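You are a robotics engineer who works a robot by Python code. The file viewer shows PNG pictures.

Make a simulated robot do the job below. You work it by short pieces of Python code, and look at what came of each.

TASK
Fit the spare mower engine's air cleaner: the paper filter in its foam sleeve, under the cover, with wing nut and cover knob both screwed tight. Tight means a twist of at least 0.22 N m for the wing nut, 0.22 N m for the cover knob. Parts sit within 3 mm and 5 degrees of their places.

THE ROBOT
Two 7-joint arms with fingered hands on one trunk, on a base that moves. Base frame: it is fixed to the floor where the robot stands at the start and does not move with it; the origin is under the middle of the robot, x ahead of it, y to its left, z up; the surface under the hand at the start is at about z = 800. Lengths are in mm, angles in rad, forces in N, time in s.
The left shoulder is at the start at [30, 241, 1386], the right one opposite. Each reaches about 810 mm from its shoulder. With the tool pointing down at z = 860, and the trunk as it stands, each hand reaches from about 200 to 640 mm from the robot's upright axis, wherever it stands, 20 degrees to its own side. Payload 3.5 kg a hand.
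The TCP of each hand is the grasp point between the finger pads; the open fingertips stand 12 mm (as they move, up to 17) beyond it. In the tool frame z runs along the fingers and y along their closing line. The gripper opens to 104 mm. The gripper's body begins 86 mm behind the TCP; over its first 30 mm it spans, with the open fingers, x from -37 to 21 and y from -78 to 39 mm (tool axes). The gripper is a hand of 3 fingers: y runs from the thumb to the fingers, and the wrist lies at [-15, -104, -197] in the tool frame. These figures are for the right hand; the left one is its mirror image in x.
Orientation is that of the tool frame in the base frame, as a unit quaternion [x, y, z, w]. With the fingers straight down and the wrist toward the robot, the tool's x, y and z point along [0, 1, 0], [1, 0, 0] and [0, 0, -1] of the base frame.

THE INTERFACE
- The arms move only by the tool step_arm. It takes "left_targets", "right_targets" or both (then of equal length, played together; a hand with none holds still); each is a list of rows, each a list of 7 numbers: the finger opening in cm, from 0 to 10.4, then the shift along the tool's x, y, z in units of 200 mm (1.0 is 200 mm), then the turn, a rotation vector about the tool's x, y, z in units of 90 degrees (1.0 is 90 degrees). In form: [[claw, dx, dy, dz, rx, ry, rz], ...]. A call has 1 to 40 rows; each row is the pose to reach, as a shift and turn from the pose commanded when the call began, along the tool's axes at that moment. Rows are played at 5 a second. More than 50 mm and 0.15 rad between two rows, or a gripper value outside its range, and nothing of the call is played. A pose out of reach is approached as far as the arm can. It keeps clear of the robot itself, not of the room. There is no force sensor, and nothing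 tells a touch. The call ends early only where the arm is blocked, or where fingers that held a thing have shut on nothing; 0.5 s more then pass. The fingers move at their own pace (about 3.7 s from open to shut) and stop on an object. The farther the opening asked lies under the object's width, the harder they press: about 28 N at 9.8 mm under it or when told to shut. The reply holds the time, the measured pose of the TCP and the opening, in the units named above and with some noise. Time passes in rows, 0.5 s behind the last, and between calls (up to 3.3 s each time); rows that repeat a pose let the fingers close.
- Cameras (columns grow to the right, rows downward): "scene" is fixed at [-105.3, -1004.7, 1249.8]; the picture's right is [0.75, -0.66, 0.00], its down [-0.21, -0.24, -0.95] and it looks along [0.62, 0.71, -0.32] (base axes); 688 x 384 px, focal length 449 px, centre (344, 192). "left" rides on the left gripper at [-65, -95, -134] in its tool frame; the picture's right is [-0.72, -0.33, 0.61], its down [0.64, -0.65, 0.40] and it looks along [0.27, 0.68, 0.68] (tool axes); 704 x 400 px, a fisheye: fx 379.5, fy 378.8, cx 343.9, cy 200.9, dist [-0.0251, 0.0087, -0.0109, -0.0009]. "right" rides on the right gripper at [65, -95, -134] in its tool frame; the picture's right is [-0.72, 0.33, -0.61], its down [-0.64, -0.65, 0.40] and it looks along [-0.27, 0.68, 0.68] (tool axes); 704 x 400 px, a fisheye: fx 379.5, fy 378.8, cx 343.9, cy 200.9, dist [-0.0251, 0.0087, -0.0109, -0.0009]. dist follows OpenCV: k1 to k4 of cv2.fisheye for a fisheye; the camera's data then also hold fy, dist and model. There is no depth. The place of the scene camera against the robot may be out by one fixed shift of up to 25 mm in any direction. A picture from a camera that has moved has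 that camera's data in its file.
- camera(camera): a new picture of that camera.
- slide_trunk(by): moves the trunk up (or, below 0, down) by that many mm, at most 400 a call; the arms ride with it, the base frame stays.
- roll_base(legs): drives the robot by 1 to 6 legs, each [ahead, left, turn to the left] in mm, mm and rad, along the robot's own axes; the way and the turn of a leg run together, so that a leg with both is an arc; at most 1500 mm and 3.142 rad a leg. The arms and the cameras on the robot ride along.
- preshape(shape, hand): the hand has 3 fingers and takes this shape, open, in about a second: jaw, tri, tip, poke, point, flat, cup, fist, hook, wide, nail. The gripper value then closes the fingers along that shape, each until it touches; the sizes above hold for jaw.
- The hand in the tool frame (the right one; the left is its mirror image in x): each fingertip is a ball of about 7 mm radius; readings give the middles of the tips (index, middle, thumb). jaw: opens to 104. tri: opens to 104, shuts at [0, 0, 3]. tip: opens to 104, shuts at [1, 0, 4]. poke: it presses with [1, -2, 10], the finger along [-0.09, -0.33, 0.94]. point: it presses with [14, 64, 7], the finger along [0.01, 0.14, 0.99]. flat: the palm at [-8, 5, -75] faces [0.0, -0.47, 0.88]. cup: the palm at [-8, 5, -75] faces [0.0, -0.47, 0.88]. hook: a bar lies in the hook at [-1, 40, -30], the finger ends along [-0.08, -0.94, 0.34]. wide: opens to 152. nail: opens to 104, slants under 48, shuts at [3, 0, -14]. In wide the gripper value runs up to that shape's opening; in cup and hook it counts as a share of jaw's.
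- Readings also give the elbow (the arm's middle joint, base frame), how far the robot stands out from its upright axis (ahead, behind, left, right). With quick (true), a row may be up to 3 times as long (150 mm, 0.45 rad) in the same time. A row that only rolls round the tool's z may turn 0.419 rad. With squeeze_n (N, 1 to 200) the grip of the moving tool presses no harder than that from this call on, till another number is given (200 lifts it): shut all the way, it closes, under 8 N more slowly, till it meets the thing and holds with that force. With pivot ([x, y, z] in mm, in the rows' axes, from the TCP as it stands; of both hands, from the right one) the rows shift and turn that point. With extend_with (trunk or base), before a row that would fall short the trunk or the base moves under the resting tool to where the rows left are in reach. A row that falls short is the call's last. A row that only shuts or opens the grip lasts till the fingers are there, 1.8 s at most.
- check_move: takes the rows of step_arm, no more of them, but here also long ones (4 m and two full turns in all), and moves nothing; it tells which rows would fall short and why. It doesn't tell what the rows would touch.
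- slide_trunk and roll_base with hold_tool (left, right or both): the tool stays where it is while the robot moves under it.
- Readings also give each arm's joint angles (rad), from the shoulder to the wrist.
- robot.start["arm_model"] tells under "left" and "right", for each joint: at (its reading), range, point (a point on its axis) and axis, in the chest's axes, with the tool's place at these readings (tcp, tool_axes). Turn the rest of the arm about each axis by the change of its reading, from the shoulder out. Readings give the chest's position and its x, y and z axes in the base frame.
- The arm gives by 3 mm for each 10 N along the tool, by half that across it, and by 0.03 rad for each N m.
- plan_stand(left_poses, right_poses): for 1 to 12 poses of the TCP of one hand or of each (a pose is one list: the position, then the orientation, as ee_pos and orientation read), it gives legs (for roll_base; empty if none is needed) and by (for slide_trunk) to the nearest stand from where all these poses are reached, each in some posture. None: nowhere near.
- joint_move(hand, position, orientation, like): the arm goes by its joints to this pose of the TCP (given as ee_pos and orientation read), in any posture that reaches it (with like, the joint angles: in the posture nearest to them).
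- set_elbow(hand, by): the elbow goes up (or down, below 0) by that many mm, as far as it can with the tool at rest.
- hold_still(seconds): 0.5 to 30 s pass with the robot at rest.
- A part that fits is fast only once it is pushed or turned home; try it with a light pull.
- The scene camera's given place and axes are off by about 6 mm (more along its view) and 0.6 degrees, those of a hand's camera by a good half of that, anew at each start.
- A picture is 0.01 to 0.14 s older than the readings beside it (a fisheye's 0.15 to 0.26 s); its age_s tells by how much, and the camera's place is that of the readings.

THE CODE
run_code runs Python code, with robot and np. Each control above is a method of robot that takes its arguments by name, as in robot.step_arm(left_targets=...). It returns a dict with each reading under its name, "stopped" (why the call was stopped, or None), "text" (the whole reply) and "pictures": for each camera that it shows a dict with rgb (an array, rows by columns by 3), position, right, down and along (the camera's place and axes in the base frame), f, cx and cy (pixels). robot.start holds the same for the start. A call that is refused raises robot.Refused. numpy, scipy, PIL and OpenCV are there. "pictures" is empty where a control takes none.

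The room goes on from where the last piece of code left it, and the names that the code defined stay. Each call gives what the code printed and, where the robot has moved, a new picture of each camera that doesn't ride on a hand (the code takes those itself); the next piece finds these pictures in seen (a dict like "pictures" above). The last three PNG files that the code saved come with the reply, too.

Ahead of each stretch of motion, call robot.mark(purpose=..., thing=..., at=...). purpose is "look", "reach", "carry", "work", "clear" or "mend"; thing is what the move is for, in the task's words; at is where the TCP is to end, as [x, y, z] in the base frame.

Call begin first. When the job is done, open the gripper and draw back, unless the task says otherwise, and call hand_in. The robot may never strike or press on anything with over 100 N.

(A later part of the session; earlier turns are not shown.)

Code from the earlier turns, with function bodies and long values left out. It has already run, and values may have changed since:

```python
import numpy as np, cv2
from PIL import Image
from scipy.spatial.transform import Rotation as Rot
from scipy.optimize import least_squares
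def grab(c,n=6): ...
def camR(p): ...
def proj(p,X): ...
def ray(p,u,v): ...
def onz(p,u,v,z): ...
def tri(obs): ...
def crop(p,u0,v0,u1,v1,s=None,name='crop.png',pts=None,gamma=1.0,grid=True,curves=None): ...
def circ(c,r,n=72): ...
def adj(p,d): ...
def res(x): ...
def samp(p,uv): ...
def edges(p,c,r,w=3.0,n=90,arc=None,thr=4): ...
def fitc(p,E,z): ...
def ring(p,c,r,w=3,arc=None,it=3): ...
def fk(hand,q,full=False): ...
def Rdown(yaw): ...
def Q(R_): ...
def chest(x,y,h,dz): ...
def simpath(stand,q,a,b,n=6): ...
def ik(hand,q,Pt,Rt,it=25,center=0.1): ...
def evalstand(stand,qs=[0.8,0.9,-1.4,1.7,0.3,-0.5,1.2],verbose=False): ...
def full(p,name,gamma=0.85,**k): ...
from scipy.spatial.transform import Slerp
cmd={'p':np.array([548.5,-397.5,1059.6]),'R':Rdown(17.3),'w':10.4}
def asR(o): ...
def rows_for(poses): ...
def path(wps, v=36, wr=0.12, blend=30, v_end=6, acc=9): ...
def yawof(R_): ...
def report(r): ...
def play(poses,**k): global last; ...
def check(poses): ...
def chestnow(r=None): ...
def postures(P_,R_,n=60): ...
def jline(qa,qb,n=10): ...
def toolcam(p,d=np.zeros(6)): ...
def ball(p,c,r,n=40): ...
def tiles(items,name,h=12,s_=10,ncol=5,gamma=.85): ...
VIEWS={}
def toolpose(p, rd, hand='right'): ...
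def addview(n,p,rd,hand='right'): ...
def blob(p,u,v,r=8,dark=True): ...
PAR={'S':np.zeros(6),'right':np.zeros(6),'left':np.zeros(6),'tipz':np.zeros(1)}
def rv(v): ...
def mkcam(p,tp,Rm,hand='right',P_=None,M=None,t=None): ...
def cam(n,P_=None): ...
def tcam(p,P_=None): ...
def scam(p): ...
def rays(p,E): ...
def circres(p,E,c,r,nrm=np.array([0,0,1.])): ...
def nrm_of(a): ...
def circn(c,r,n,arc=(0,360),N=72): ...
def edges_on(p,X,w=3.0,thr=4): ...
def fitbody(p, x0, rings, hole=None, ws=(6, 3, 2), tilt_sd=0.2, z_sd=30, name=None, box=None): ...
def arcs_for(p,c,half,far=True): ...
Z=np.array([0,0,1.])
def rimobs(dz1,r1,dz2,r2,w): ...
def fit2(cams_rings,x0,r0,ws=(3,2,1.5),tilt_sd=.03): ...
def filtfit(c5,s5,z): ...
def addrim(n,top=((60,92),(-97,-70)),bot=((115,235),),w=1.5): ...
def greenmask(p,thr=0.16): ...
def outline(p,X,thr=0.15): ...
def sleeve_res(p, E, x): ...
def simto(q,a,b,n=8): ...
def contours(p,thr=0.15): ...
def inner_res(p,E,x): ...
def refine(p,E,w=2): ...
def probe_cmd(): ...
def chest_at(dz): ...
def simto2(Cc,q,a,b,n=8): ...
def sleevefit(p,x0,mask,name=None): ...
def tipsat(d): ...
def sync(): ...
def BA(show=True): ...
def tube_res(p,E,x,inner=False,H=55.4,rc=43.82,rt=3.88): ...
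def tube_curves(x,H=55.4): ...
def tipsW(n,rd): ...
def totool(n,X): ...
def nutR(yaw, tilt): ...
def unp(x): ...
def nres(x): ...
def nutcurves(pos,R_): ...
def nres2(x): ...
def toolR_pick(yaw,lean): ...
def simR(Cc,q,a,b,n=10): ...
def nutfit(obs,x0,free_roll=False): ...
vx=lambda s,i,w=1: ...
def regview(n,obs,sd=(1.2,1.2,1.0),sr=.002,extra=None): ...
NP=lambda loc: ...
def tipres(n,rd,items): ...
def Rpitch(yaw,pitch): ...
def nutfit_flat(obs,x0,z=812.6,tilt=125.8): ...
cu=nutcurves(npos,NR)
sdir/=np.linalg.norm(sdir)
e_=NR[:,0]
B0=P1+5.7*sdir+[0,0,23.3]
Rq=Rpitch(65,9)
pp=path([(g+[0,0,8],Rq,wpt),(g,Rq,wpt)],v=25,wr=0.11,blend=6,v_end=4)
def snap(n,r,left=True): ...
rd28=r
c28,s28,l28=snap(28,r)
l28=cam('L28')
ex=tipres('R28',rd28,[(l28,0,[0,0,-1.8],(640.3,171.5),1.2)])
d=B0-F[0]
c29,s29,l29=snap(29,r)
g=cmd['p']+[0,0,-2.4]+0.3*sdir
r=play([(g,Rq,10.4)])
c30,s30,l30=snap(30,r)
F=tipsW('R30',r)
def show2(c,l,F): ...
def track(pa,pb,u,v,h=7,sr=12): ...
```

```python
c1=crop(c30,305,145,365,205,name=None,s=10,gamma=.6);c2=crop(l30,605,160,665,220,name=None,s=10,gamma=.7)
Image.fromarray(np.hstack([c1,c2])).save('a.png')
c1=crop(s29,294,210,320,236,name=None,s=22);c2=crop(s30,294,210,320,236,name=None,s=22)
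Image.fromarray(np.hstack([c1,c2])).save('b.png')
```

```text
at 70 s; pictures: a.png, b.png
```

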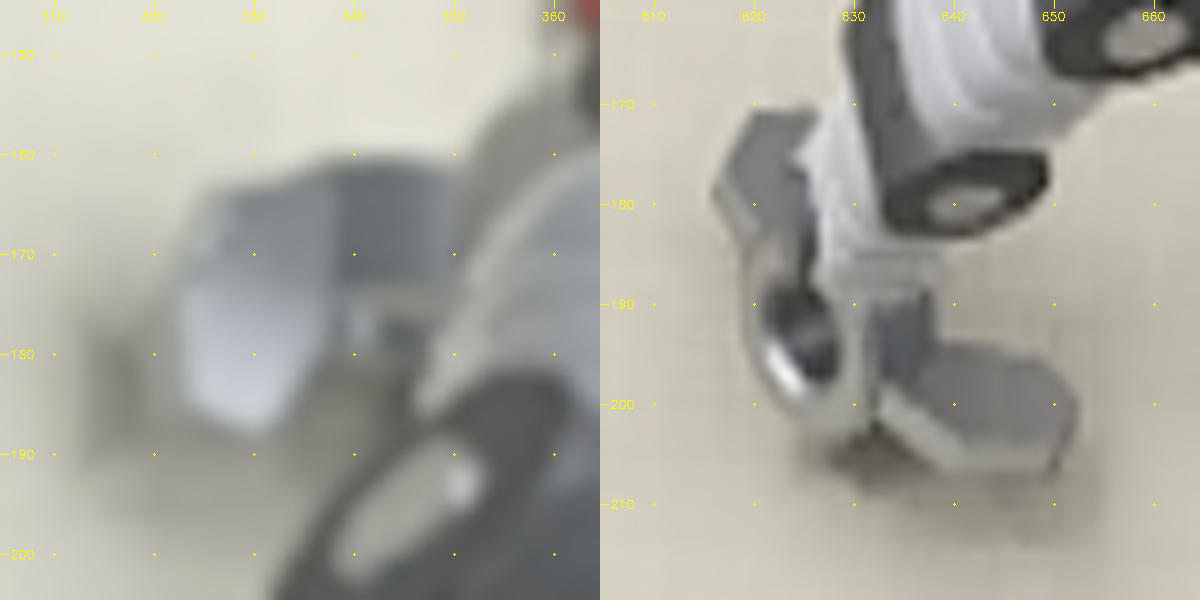

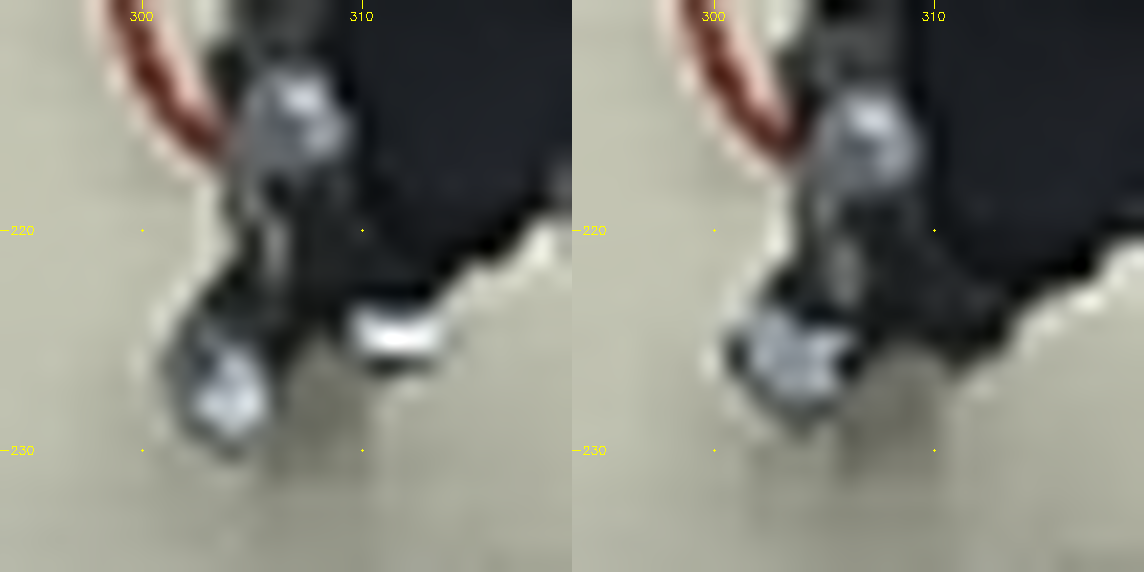

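```python
g=cmd['p'].copy()
r=play([(g-s_*sdir-k_*e_,Rq,10.4) for s_,k_ in ((2.5,.6),(5.5,1.2),(9,1.5))])
rd31=r;c31,s31,l31=snap(31,r);F=tipsW('R31',r);print(F[0].round(1))
c1=crop(c31,305,140,365,200,name=None,s=10,gamma=.6);c2=crop(l31,595,160,655,220,name=None,s=10,gamma=.7)
Image.fromarray(np.hstack([c1,c2])).save('a.png')
crop(s31,294,210,320,236,name='b.png',s=22)
```

```text
t 70.8 stopped None cmd [ 476.9 -216.2  810. ] 65.0 pos-cmd [-1.3 -0.8  1.6] fk-cmd [-0.8  1.2  2.4]
  rot err mrad [ 6.6 -1.6  1.5] fk [ 9.2 -2.1  2.4] width 95.7 [[13.7, 62.0, -0.2], [-10.6, -6.9, -56.9], [17.8, 30.6, -26.8]]
  q [-0.661, 2.04, 0.201, 2.176, -0.131, -0.066, 1.599] elbow [340.4, -521.2, 1182.4] chest [50.6, -81.4, 1119.0]
  NOTE ["right joints allow a turn about the tool's z of: [2.269, -5.236]"]
[ 489.8 -155.4  821.8]
at 71 s; pictures: scene, a.png, b.png
```

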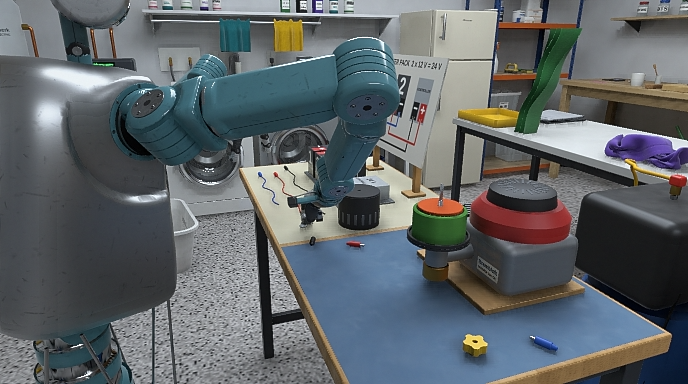

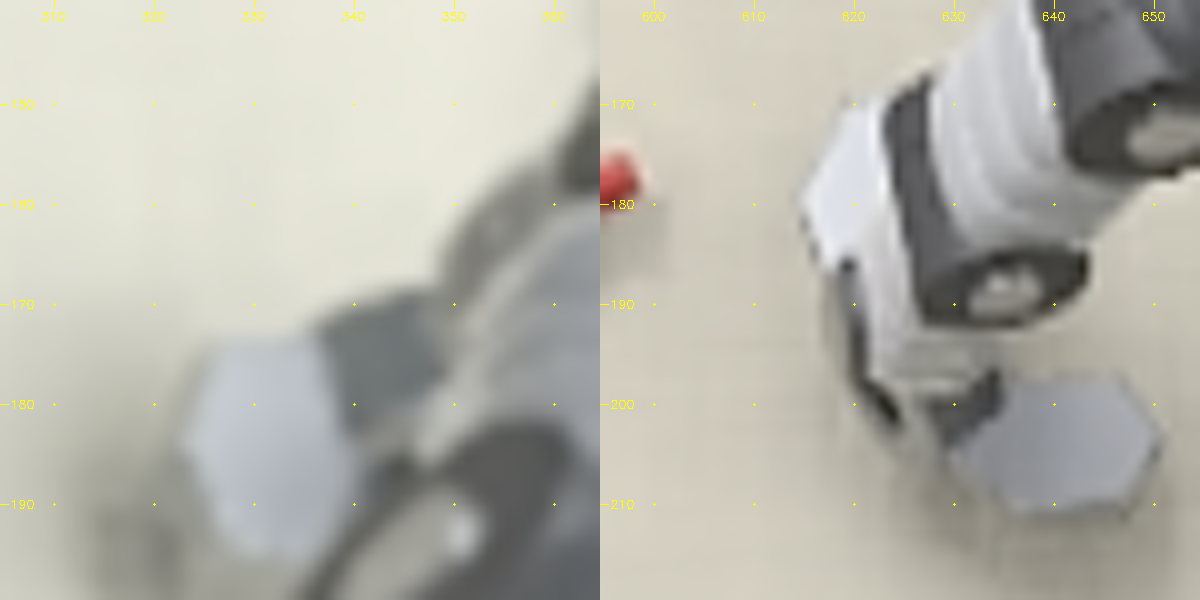

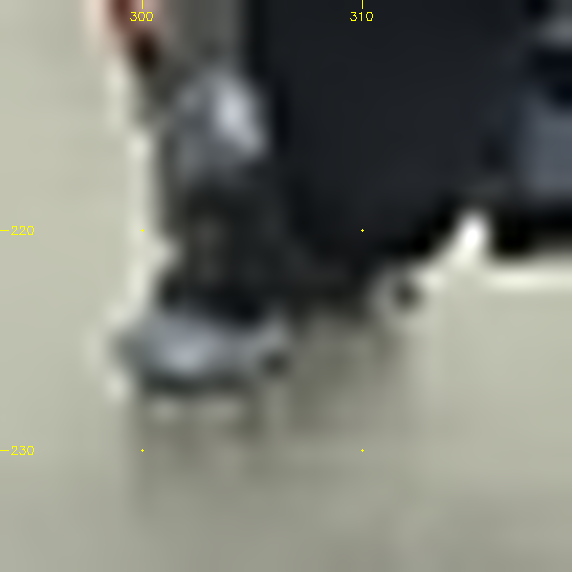

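```python
PAR['vL31']=PAR['vL28'].copy();l31=cam('L31')
ob=[(l31,vx(-1,0),(636.5,211)),(l31,vx(-1,1),(646.5,210.3)),(l31,vx(-1,2),(650.7,203.5)),(l31,vx(-1,3),(646.5,197.3)),(l31,vx(1,0),(615,179.5)),(l31,vx(1,1),(619.3,170.5)),
(c31,vx(-1,0),(326,174)),(c31,vx(-1,1),(322.5,184)),(c31,vx(-1,2),(328,194.5)),(c31,vx(-1,3),(335,196.5))]
np2,NR2,_=nutfit(ob,[491,-151,808.6,12,90,0],True)
print('tip in nut frame',((F[0]-np2)@NR2).round(1))
cu=nutcurves(np2,NR2);show2(c31,l31,F)
```

```text
[ 491.11 -149.89  809.65    7.89   91.17    1.61] [0.2 0.8 0.5 0.  1.4 0.2 0.8 0.3 0.6 0.3 0.3 0.3 0.1 0.4 0.5 0.4 0.  1.3
 0.3 0.  0.1]
tip in nut frame [-1.7 12.3  5. ]
at 71 s; pictures: a.png
```

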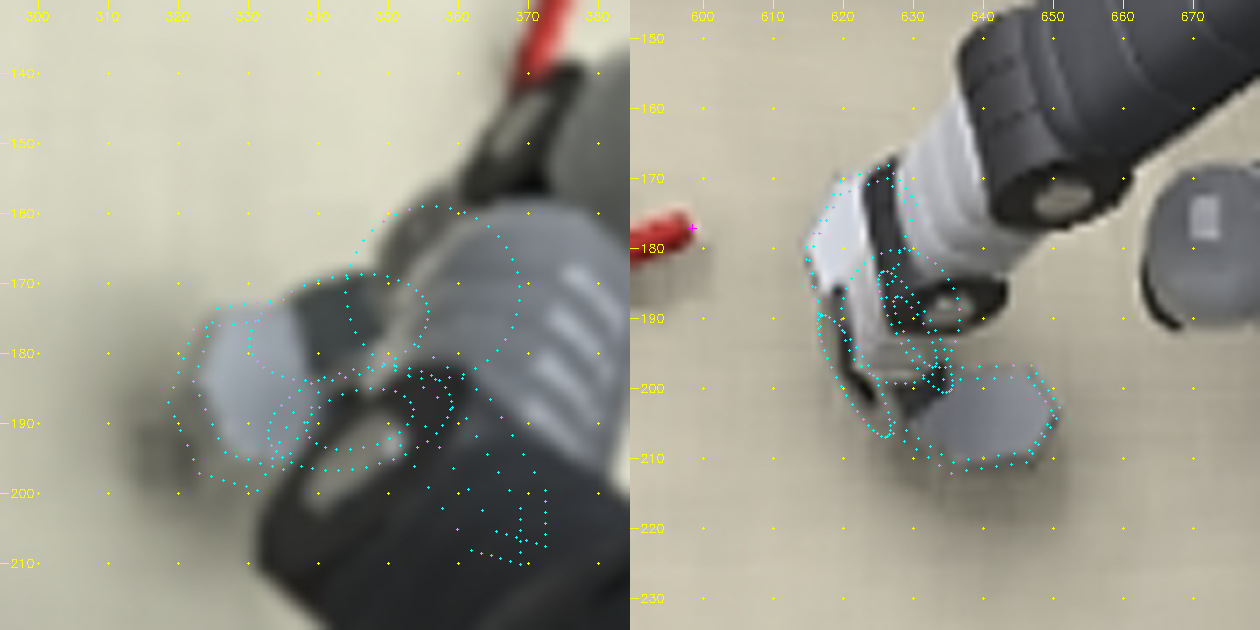

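```python
sd2=np.array([NR2[0,2],NR2[1,2],0]);sd2/=np.linalg.norm(sd2);e2=np.cross(Z,sd2)
print(sd2,e2);g=cmd['p'].copy()
r=play([(g-s_*sd2+k_*e2+[0,0,z_],Rq,10.4) for s_,k_,z_ in ((3.5,.5,.2),(7,.8,.5),(10.5,1,.5),(14,1,.2),(17.5,1,-.3),(21,1,0),(24,1,4),(26,1,12))])
rd32=r;c32,s32,l32=snap(32,r);F=tipsW('R32',r);print(F[0].round(1))
c1=crop(c32,285,160,375,250,name=None,s=7,gamma=.7);c2=crop(l32,580,150,670,240,name=None,s=7,gamma=.8)
Image.fromarray(np.hstack([c1,c2])).save('a.png')
crop(s32,284,205,320,236,name='b.png',s=20)
```

```text
[ 0.13722114 -0.99054044  0.        ] [ 0.99054044  0.13722114 -0.        ]
t 72.9 stopped None cmd [ 474.4 -190.3  822. ] 65.0 pos-cmd [ 0.7 -1.   0.1] fk-cmd [-1.2 -0.3  0.9]
  rot err mrad [1.5 3.6 2.1] fk [-0.   2.2  0.9] width 0.1 [[14.7, 62.7, -0.6], [-10.6, -6.9, -56.9], [17.8, 30.6, -26.8]]
  q [-0.679, 2.129, 0.253, 2.213, -0.072, -0.134, 1.632] elbow [356.2, -501.9, 1198.3] chest [50.8, -81.5, 1119.0]
  NOTE ["right joints allow a turn about the tool's z of: [2.269, -6.283]"]
[ 487.7 -128.8  832.8]
at 73 s; pictures: scene, a.png, b.png
```

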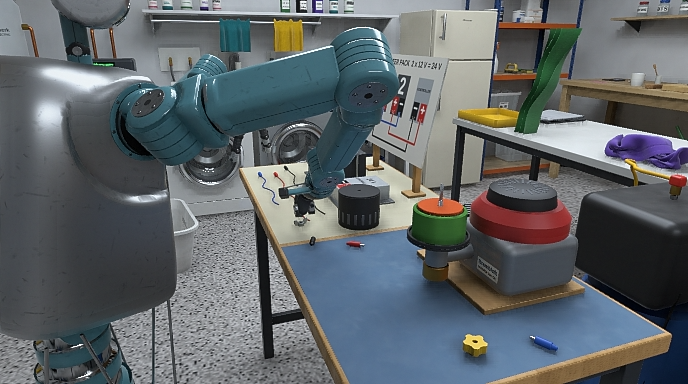

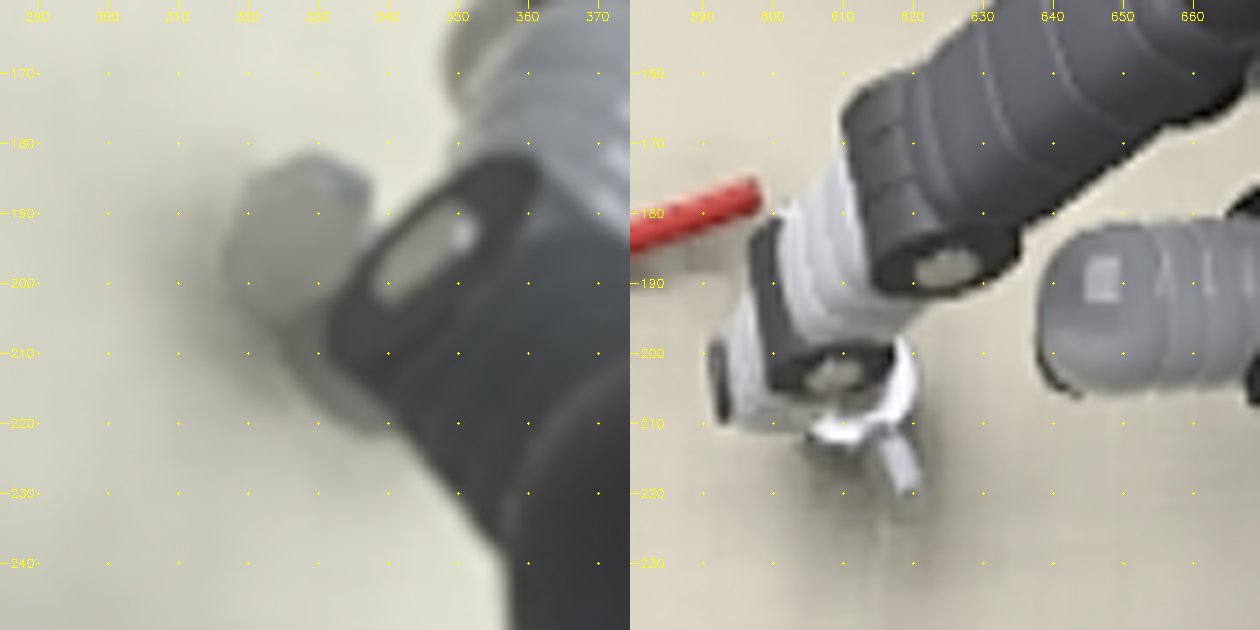

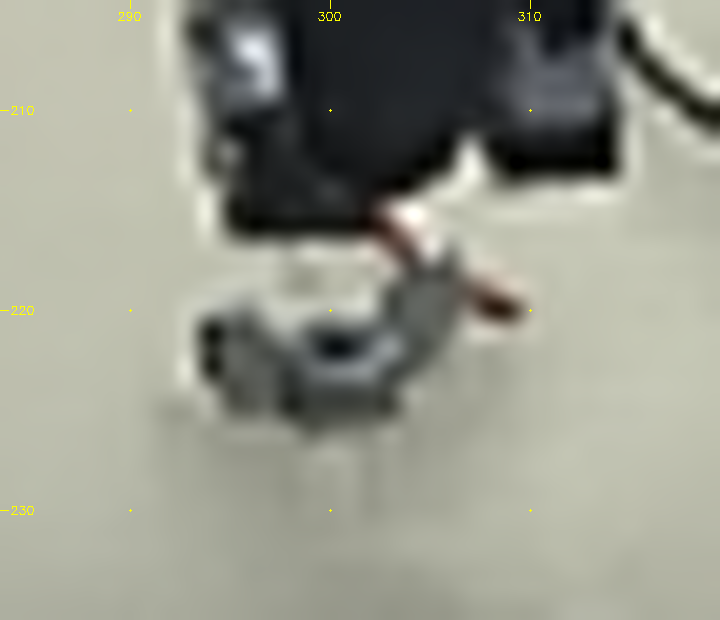

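```python
robot.mark(purpose='mend',thing='wing nut',at=[504,-139,816])
Rw=Rdown(95)
play(path([([503,-140,845],Rw,10.4)],v=25,wr=0.11))
r=robot.preshape(shape='tip',hand='right');last=r;report(r)
r=play(path([([503,-140,834],Rw,2.2)],v=3,v_end=2)+[([503,-140,834],Rw,2.2)]*2)
rd33=r;c33,s33,l33=snap(33,r);F=tipsW('R33',r);print(F.round(1))
c1=crop(c33,250,215,375,340,name=None,s=5,gamma=.7,curves=[ball(c33,f,7) for f in F],pts=proj(c33,[PAR['prw']]));c2=crop(l33,570,130,674,234,name=None,s=6,gamma=.8,pts=proj(l33,[PAR['prw']]))
Image.fromarray(np.hstack([c1[:624],c2])).save('a.png')
```

```text
t 74.7 stopped None cmd [ 503. -140.  845.] 95.0 pos-cmd [-0.1  0.  -0.5] fk-cmd [-0.1 -2.  -0.9]
  rot err mrad [-4.1  1.8 -3.2] fk [-2.9  0.5 -2.3] width 0.1 [[14.7, 62.7, -0.6], [-10.6, -6.9, -56.9], [17.8, 30.6, -26.8]]
  q [-0.766, 2.499, 0.419, 1.838, -0.145, 0.415, 1.641] elbow [404.5, -405.8, 1234.5] chest [51.1, -83.2, 1119.3]
  NOTE ["right joints allow a turn about the tool's z of: [2.094, -1.047]"]
t 75.6 stopped None cmd [ 503. -140.  845.] 95.0 pos-cmd [-0.1 -0.4 -0.3] fk-cmd [-0.4 -2.1 -1. ]
  rot err mrad [-0.1  2.  -1.2] fk [-1.7 -0.3 -3.6] width 98.4 [[-0.7, 58.9, 1.7], [-9.8, -4.9, -48.3], [0.5, -55.0, 2.6]]
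  q [-0.766, 2.498, 0.419, 1.84, -0.145, 0.412, 1.641] elbow [404.5, -405.8, 1234.5] chest [51.0, -83.5, 1119.3]
t 77.3 stopped None cmd [ 503. -140.  834.] 95.0 pos-cmd [ 1.1 -0.1  0.6] fk-cmd [-0.  -1.4  0.4]
  rot err mrad [-0.1  2.  -1.2] fk [-1.9 -1.1 -3.2] width 24.7 [[1.1, 10.8, 2.4], [-8.3, -3.6, -47.6], [0.0, -14.9, 1.0]]
  q [-0.798, 2.499, 0.428, 1.829, -0.145, 0.398, 1.627] elbow [406.6, -402.3, 1224.6] chest [50.9, -83.5, 1119.3]
  NOTE ["right joints allow a turn about the tool's z of: [1.92, -0.873]"]
[[ 502.  -129.6  832.1]
 [ 512.6 -143.2  882.1]
 [ 505.3 -155.2  833.5]]
at 77 s; pictures: scene, a.png
```

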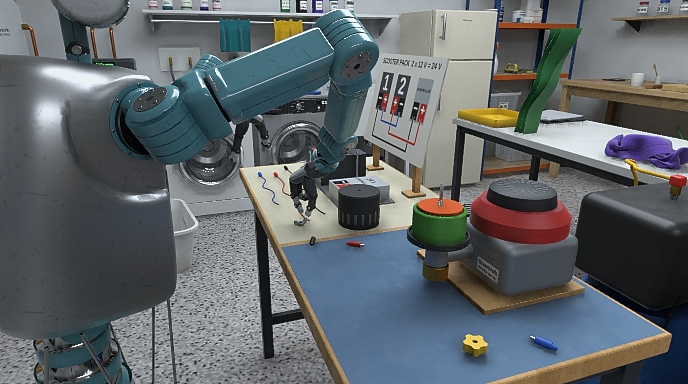

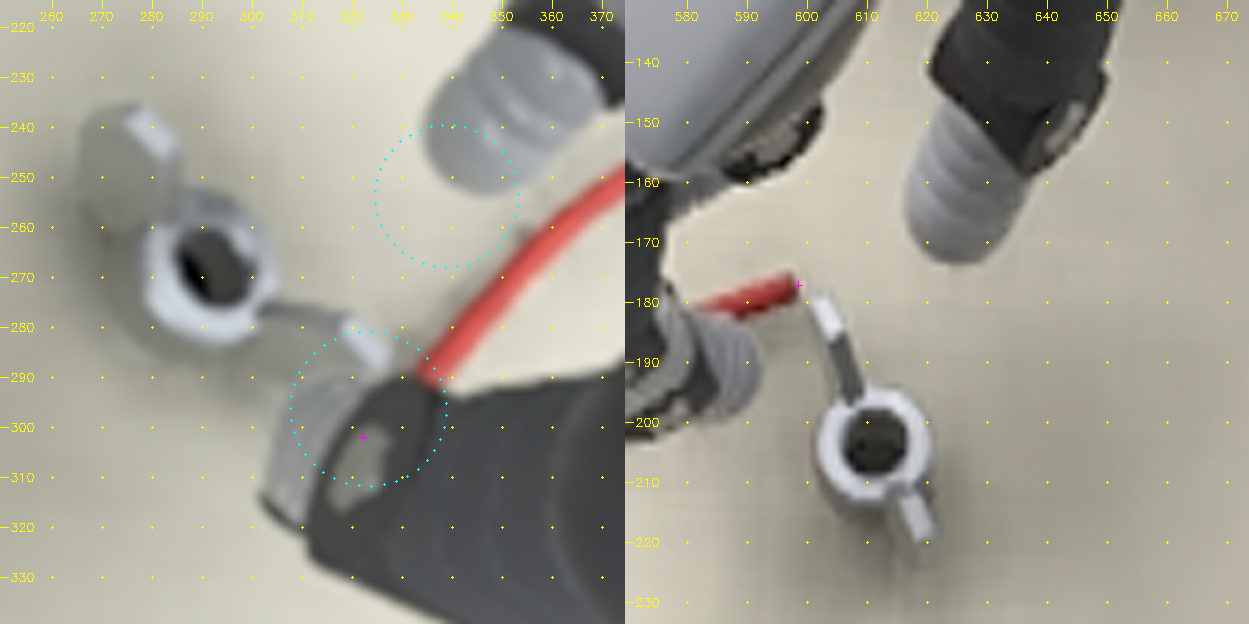

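```python
regview('L33',[(PAR['prw'],(598.1,177.2))]);l33=cam('L33')
WT=lambda s:[s*14.7,0,18.3];HT=[0,0,9.3]
npos,NR=nutfit_flat([(l33,HT,(611.2,203.2)),(l33,WT(1),(603.3,182.8)),(l33,WT(-1),(618.3,215.8))],[490,-141,6],z=800.7,tilt=0)
regview('R33',[(NP(HT),(292.3,267.8)),(NP(WT(-1)),(279.7,241.3)),(NP(WT(1)),(323,283.5))])
tw=NP([14.3,0,11.8]);tt=totool('R33',tw);print('wing target in tool',tt.round(1))
ny=np.degrees(np.arctan2(NR[1,0],NR[0,0]));Rw2=Rdown(ny+90)
g=cmd['p']+Rw@(tt-[0.5,-0.5,3.0]);print(g,ny)
r=play(path([(g,Rw2,2.2)],v=8,v_end=3,acc=3))
rd34=r;c34,s34,l34=snap(34,r);F=tipsW('R34',r);print(F.round(1));cu=nutcurves(npos,NR)
def show3(c,l,F,name='a.png',cu=[]):
    c1=crop(c,275,215,380,320,name=None,s=6,gamma=.7,curves=[ball(c,f,7) for f in F[[0,2]]]+[proj(c,k) for k in cu]);c2=crop(l,565,140,655,230,name=None,s=7,gamma=.8)
    Image.fromarray(np.hstack([c1,c2])).save(name)
show3(c34,l34,F)
```

```text
L33 corr [-0.26  0.35 -0.13] [ 0.2  0.2 -0. ] res [0.1 0.1]
[ 491.09 -140.28   -1.99] [0.1 0.4 0.1 0.1 0.  0.2]
R33 corr [-1.21  0.   -0.98] [-0.   0.1  0. ] res [0.2 0.  0.6 0.6 0.8 0.6]
wing target in tool [-2.5 -0.7 21. ]
[ 506.03574206 -139.9058873   815.99147106] -1.9945884486546004
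t 78.5 stopped None cmd [ 506.  -139.9  816. ] 88.0 pos-cmd [-0.1 -0.7  1. ] fk-cmd [-0.4 -1.8  0.5]
  rot err mrad [-2.   0.  -1.2] fk [-3.1  0.6 -0.7] width 21.1 [[-0.1, 18.1, 3.6], [-7.6, -3.9, -47.0], [-0.5, -18.8, 3.0]]
  q [-0.831, 2.501, 0.412, 1.854, -0.11, 0.274, 1.665] elbow [408.7, -401.4, 1217.7] chest [51.0, -83.5, 1119.3]
  NOTE ["right joints allow a turn about the tool's z of: [1.745, -0.873]"]
[[ 507.3 -122.6  813.6]
 [ 514.  -144.7  864.2]
 [ 506.3 -159.5  814.3]]
at 79 s; pictures: scene, a.png
```

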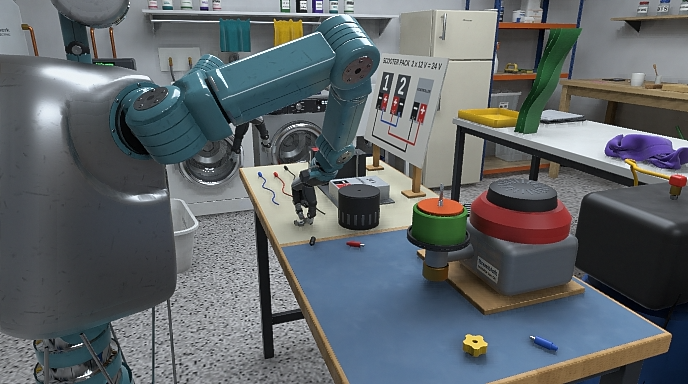

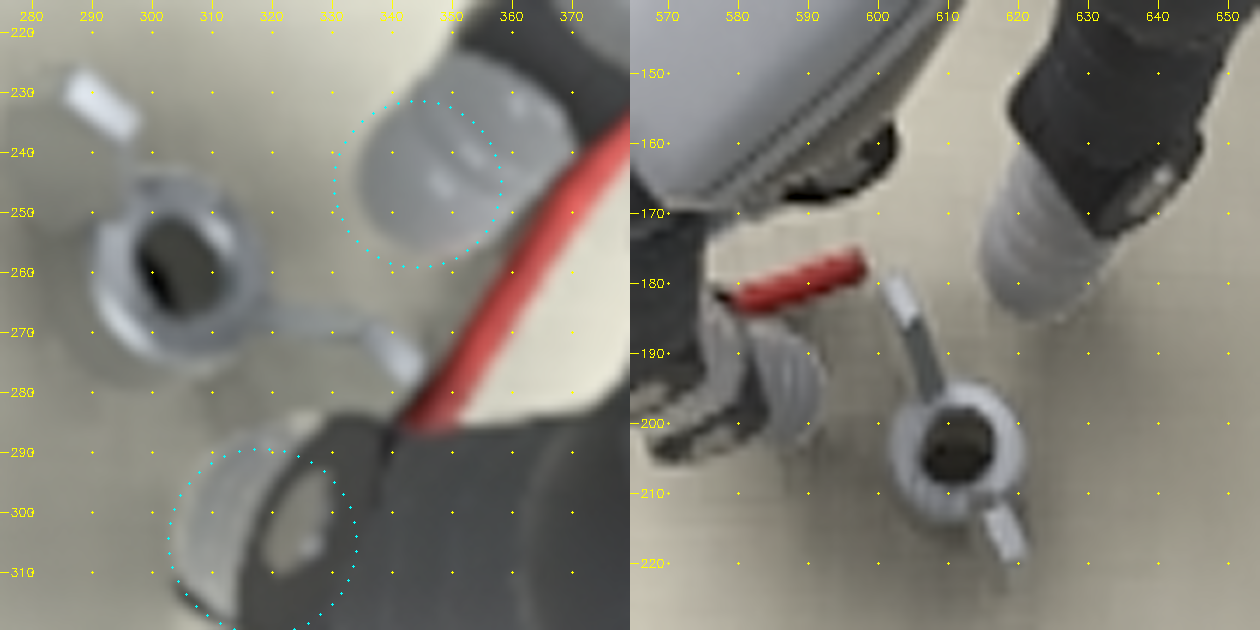

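```python
regview('R34',[(NP(HT),(304.7,259.2)),(NP(WT(-1)),(291.7,232.3)),(NP(WT(1)),(340,273.5))])
F=tipsW('R34',rd34);loc=(F[[0,2]]-npos)@NR;print('tips in nut frame',loc.round(1))
d=NR@(np.array([14.3,0,11.5])-loc.mean(0));print(d.round(1));assert np.linalg.norm(d)<3
g=cmd['p']+d
r=play([(g,Rw2,0.0)]*3,squeeze_n=10)
rd35=r;c35,s35,l35=snap(35,r);show3(c35,l35,tipsW('R35',r),'a.png')
r=play([(g+[0,0,dz],Rw2,0.0) for dz in (3,7,12)])
rd36=r;c36,s36,l36=snap(36,r);show3(c36,l36,tipsW('R36',r),'b.png')
crop(s36,284,200,320,231,name='c.png',s=20)
```

```text
R34 corr [-1.78  0.92 -0.39] [ 0.  -0.1  0.2] res [0.6 0.1 0.3 0.9 0.3 1.1]
tips in nut frame [[ 13.8  19.1  12.5]
 [ 14.1 -17.8  13.2]]
[ 0.3 -0.7 -1.3]
t 79.6 stopped None cmd [ 506.4 -140.6  814.6] 88.0 pos-cmd [-0.7 -0.1  1.4] fk-cmd [-1.9 -1.7  1. ]
  rot err mrad [-2.   0.   0.8] fk [-2.6  0.6  1.3] width 0.2 [[1.7, 8.2, 5.0], [-7.6, -3.9, -47.0], [0.3, -8.1, 3.1]]
  q [-0.833, 2.498, 0.412, 1.857, -0.112, 0.272, 1.662] elbow [409.7, -403.7, 1218.3] chest [50.9, -83.5, 1119.4]
  NOTE ["right joints allow a turn about the tool's z of: [1.745, -0.873]"]
t 80.7 stopped None cmd [ 506.4 -140.6  826.6] 88.0 pos-cmd [-0.6  0.1  0.5] fk-cmd [-1.1 -1.  -0. ]
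  rot err mrad [-2.   0.   0.8] fk [-3.   1.1  1. ] width 0.2 [[2.6, 6.9, 5.0], [-8.4, -3.2, -55.9], [-0.9, -5.8, 2.9]]
  q [-0.796, 2.505, 0.4, 1.866, -0.103, 0.288, 1.674] elbow [403.6, -404.9, 1230.0] chest [51.0, -83.5, 1119.3]
  NOTE ["right joints allow a turn about the tool's z of: [1.745, -1.047]"]
at 81 s; pictures: scene, a.png, b.png, c.png
```

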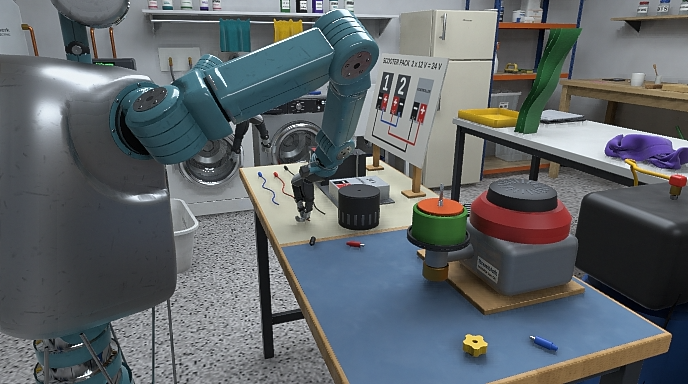

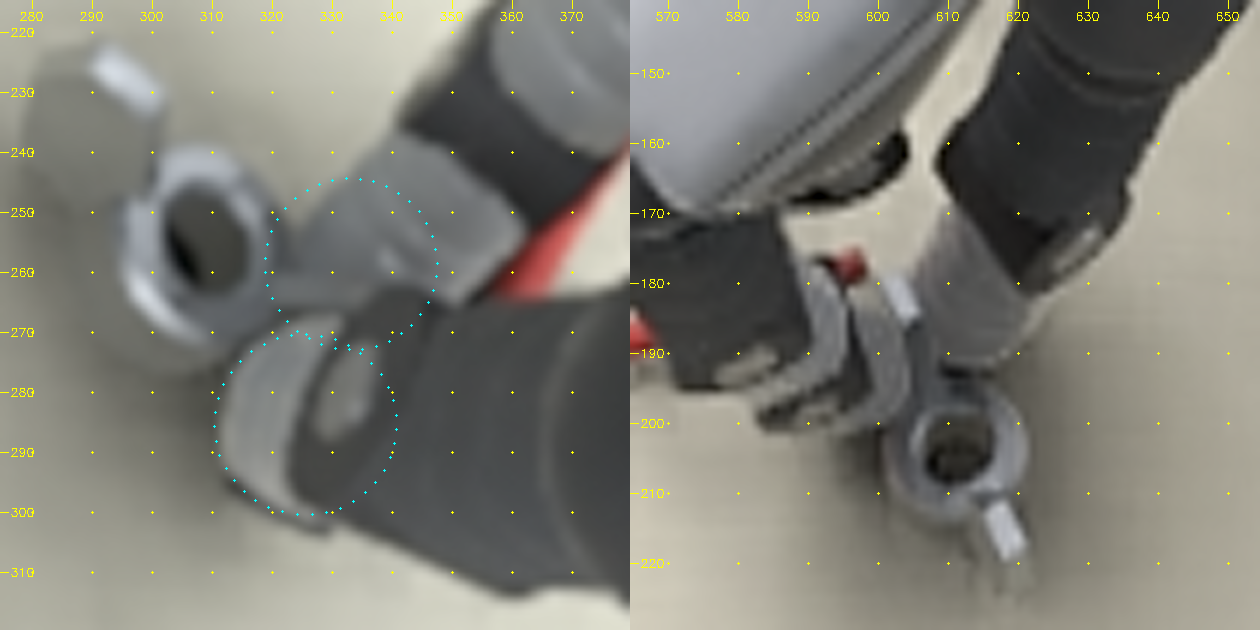

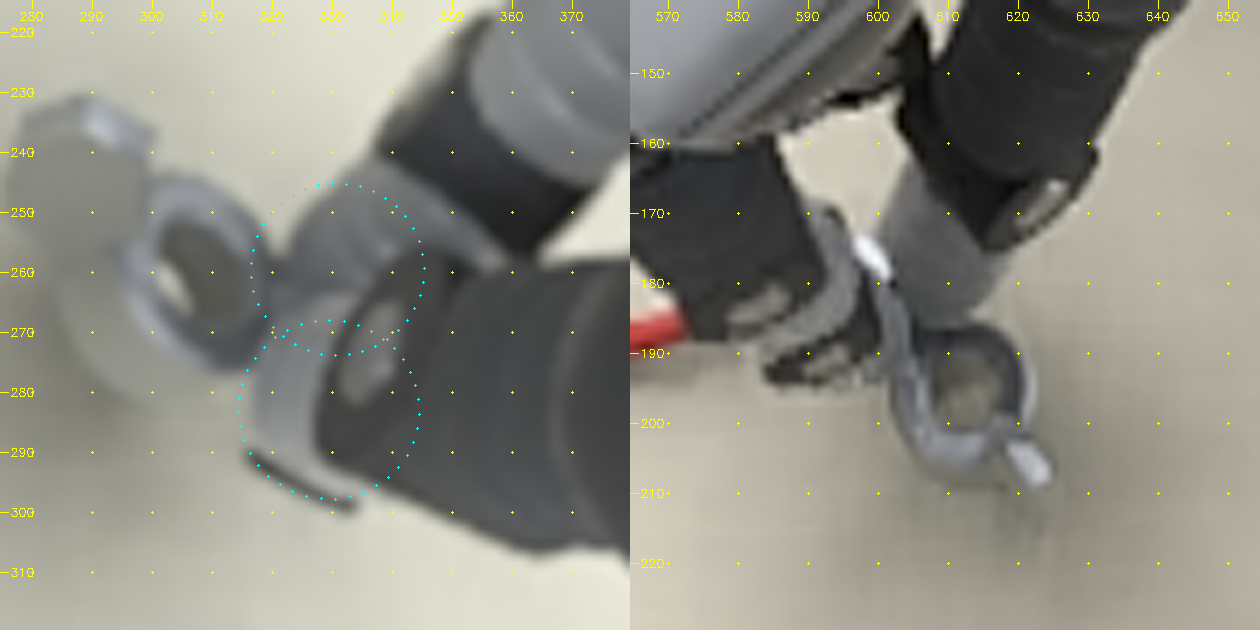

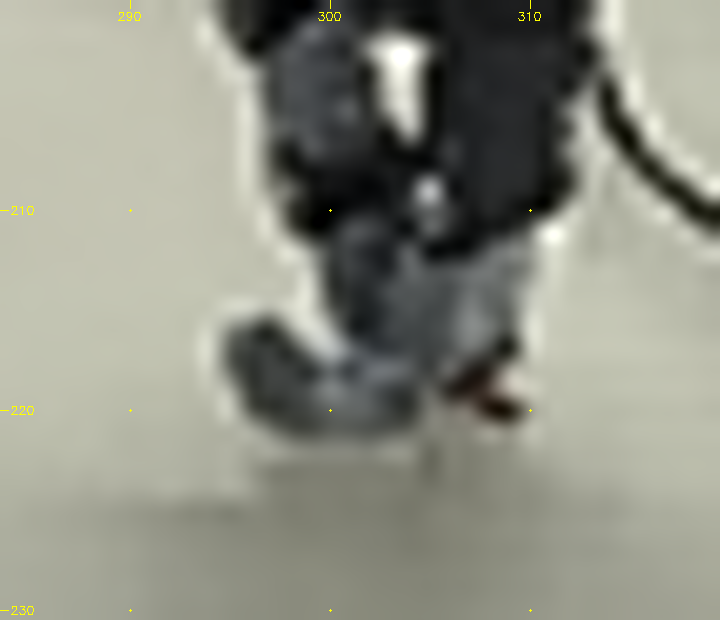

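```python
c1=crop(c36,270,220,350,300,name=None,s=8,gamma=.9);c2=crop(l36,585,160,635,213,name=None,s=12,gamma=.9)
Image.fromarray(np.hstack([c1[:636],c2])).save('a.png')
PAR['vL36']=PAR['vL33'].copy();l36=cam('L36');PAR['vR36']=PAR['vR34'].copy();c36=cam('R36')
ob=[(c36,HT,(308.7,259.8)),(c36,WT(-1),(292.5,235.7)),(l36,HT,(613,194.7)),(l36,WT(1),(599.2,176)),(l36,WT(-1),(622,205.8))]
np3,NR3,_=nutfit(ob,[491,-141,813,10,9,0],True)
def nutfit6(obs,p0,R0_):
    def res(x): return np.concatenate([proj(p,x[:3]+rv(x[3:])@R0_@np.array(loc))[0]-uv for p,loc,uv in obs])
    s=least_squares(res,np.r_[p0,0,0,0],x_scale=[1,1,1,.05,.05,.05]);R_=rv(s.x[3:])@R0_;print(s.x[:3].round(2),'axis',R_[:,2].round(3),'span',R_[:,0].round(3),np.abs(s.fun).round(1));return s.x[:3],R_
np3,NR3=nutfit6(ob,np3,NR3)
F=tipsW('R36',rd36);print('tips in nut',((F[[0,2]]-np3)@NR3).round(1),'nut in tool',totool('R36',np3))
cu=nutcurves(np3,NR3)
c1=crop(c36,270,220,350,300,name=None,s=8,gamma=.9,curves=[proj(c36,k) for k in cu]);c2=crop(l36,585,160,635,213,name=None,s=12,gamma=.9,curves=[proj(l36,k) for k in cu])
Image.fromarray(np.hstack([c1[:636],c2])).save('b.png')
```

```text
[ 490.84 -143.88  815.54   11.93  -11.11   -1.75] [0.2 0.6 0.3 1.  0.2 0.1 0.5 0.6 0.8 0.6 1. ]
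[ 490.95 -143.84  815.59] axis [-0.048  0.185  0.982] span [0.984 0.178 0.015] [0.7 0.3 0.8 0.3 0.1 0.5 0.7 0.7 0.6 1.1]
tips in nut [[12.4  7.7  8.2]
 [13.1 -5.6  7.8]] nut in tool [12.67327284 -4.58374223 11.77854549]
at 81 s; pictures: a.png, b.png
```

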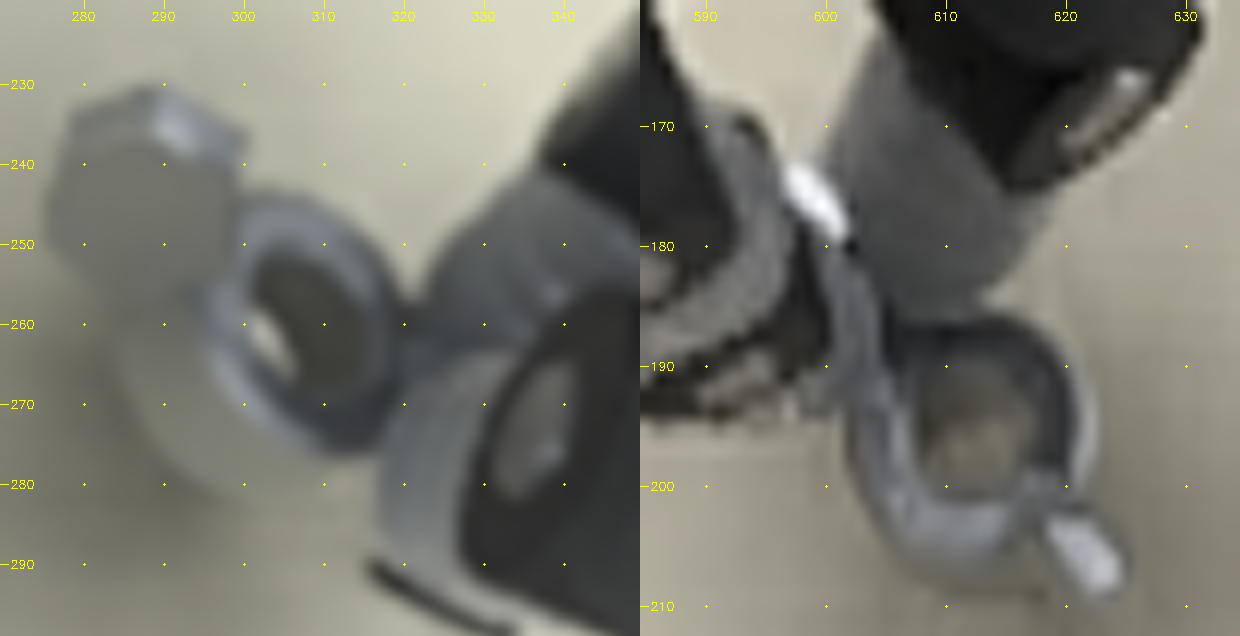

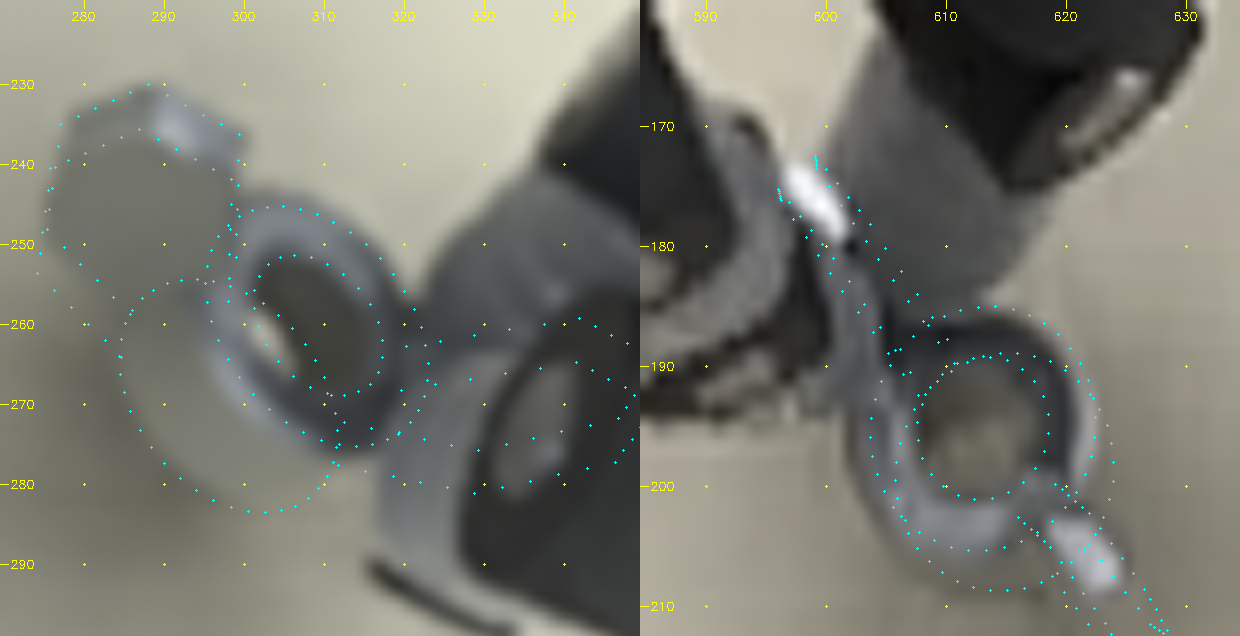

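```python
V=VIEWS['R36'];Rt36=rv(PAR['vR36'][3:])@V['R'];nut_t=totool('R36',np3);nutR_t=Rt36.T@NR3
def level(R_,ax_t):
    a=R_@ax_t;v=np.cross(a,Z);return rv(v/np.linalg.norm(v)*np.arccos(a[2]))@R_
Rl=level(Rdown(88),nutR_t[:,2]);stud=PAR['pstud']
hov=stud+[0,0,16]-Rl@nut_t;print(hov,Rl.round(2))
robot.mark(purpose='carry',thing='wing nut',at=[float(hov[0]),float(hov[1]),980])
Rmid=Slerp([0,1],Rot.from_matrix(np.array([cmd['R'],Rl])))(0.5).as_matrix()
r=play(path([([508,-170,845],cmd['R'],0.0),([520,-390,870],Rmid,0.0)],v=34))
rd37=r;c37,s37,_=snap(37,r,False)
c1=crop(c36,270,220,350,300,name=None,s=8,gamma=.9);c2=crop(c37,270,220,350,300,name=None,s=8,gamma=.9)
Image.fromarray(np.hstack([c1,c2])).save('a.png')
pp=path([([527,-440,hov[2]+4],Rl,0.0),(hov,Rl,0.0)],v=32);check(pp)
```

```text
[ 535.38709711 -533.48792263 1030.33743152] [[-1.    0.04 -0.05]
 [ 0.03  0.98  0.18]
 [ 0.05  0.18 -0.98]]
t 83.4 stopped None cmd [ 520. -390.  870.] 87.9 pos-cmd [-1.4 -1.2 -0.6] fk-cmd [-1.3 -1.9 -0.9]
  rot err mrad [ 1.8  0.3 -3.2] fk [-0.7  0.7 -0.4] width 0.2 [[2.6, 6.9, 5.0], [-8.4, -2.4, -59.2], [-0.2, -6.5, 2.6]]
  q [-0.281, 1.93, -0.07, 1.58, -0.318, 0.986, 1.396] elbow [295.5, -555.1, 1195.1] chest [50.8, -83.5, 1119.7]
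  NOTE ["right joints allow a turn about the tool's z of: [4.363, -6.283]"]
every row is in reach
right fingertips at the last pose, as now bent (base frame): [[533.0, -526.0, 1027.0], [546.0, -547.0, 1088.0], [535.0, -539.0, 1027.0]]
at 83 s; pictures: scene, a.png
```

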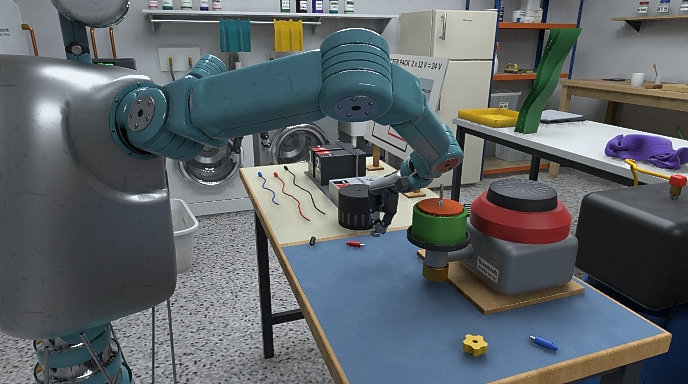

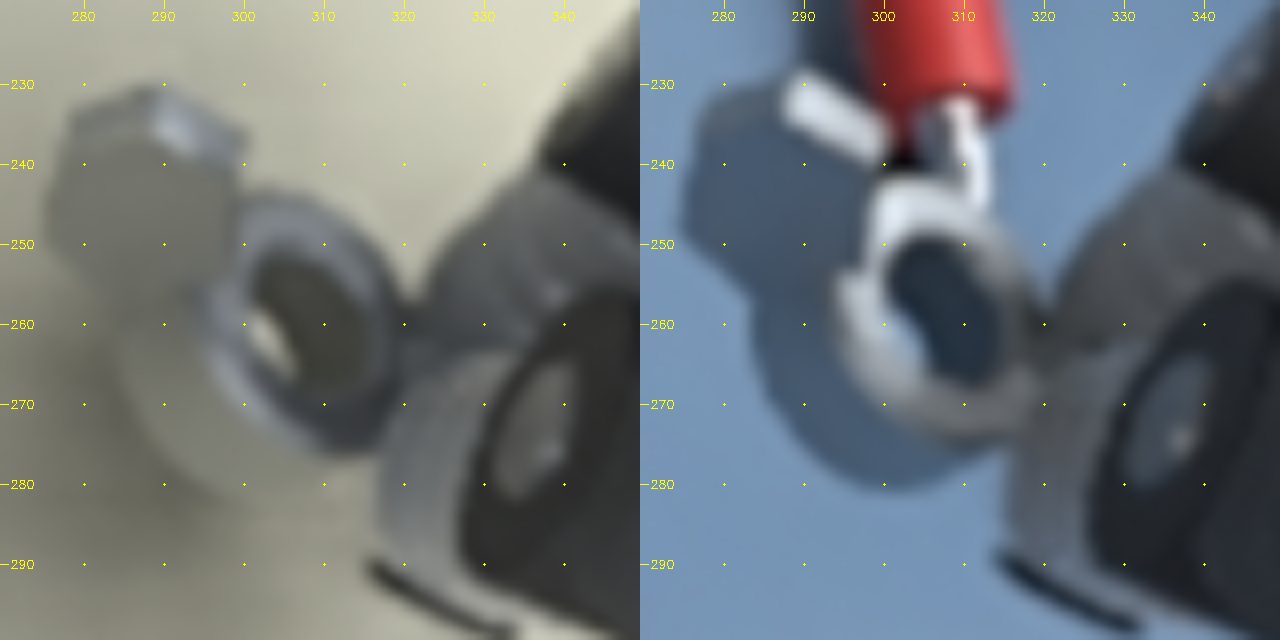

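```python
pp=path([([522,-392,950],Rl,0.0),([528,-450,hov[2]+4],Rl,0.0),(hov,Rl,0.0)],v=34)
r=play(pp)
rd38=r;c38,s38,_=snap(38,r,False)
def nutW(n):
    V=VIEWS[n];e=PAR.get('v'+n,np.zeros(6));Rm=rv(e[3:])@V['R'];return V['tp']+e[:3]+Rm@nut_t,Rm@nutR_t
cu=nutcurves(*nutW('R38'));sb=PAR['pstudb']
cur=[circ([sb[0],sb[1],961.8],39.8),circ(stud,2.8,16)]
crop(c38,180,200,360,380,name='a.png',gamma=.8,curves=[proj(c38,k) for k in cur])
crop(s38,420,155,470,215,name='b.png',gamma=.8,curves=[proj(s38,k) for k in cu[4:6]])
full(c38,'c.png',pts=proj(c38,[PAR['p'+k] for k in ('bluec','redtip','rw','bw','board')]))
```

```text
t 86.0 stopped None cmd [ 535.4 -533.5 1030.3] 87.7 pos-cmd [-0.9 -2.8  0.3] fk-cmd [-1.5 -2.3 -1.5]
  rot err mrad [ 4.   0.8 -3.3] fk [ 4.6  4.2 -1.1] width 0.2 [[2.6, 6.9, 5.0], [-8.4, -2.4, -59.2], [1.7, -7.2, 3.3]]
  q [-0.353, 2.005, 0.026, 0.747, -0.136, 1.833, 1.278] elbow [307.1, -541.2, 1209.4] chest [50.9, -83.6, 1119.7]
  NOTE ["right joints allow a turn about the tool's z of: [1.745, -0.175]"]
at 86 s; pictures: scene, a.png, b.png, c.png
```

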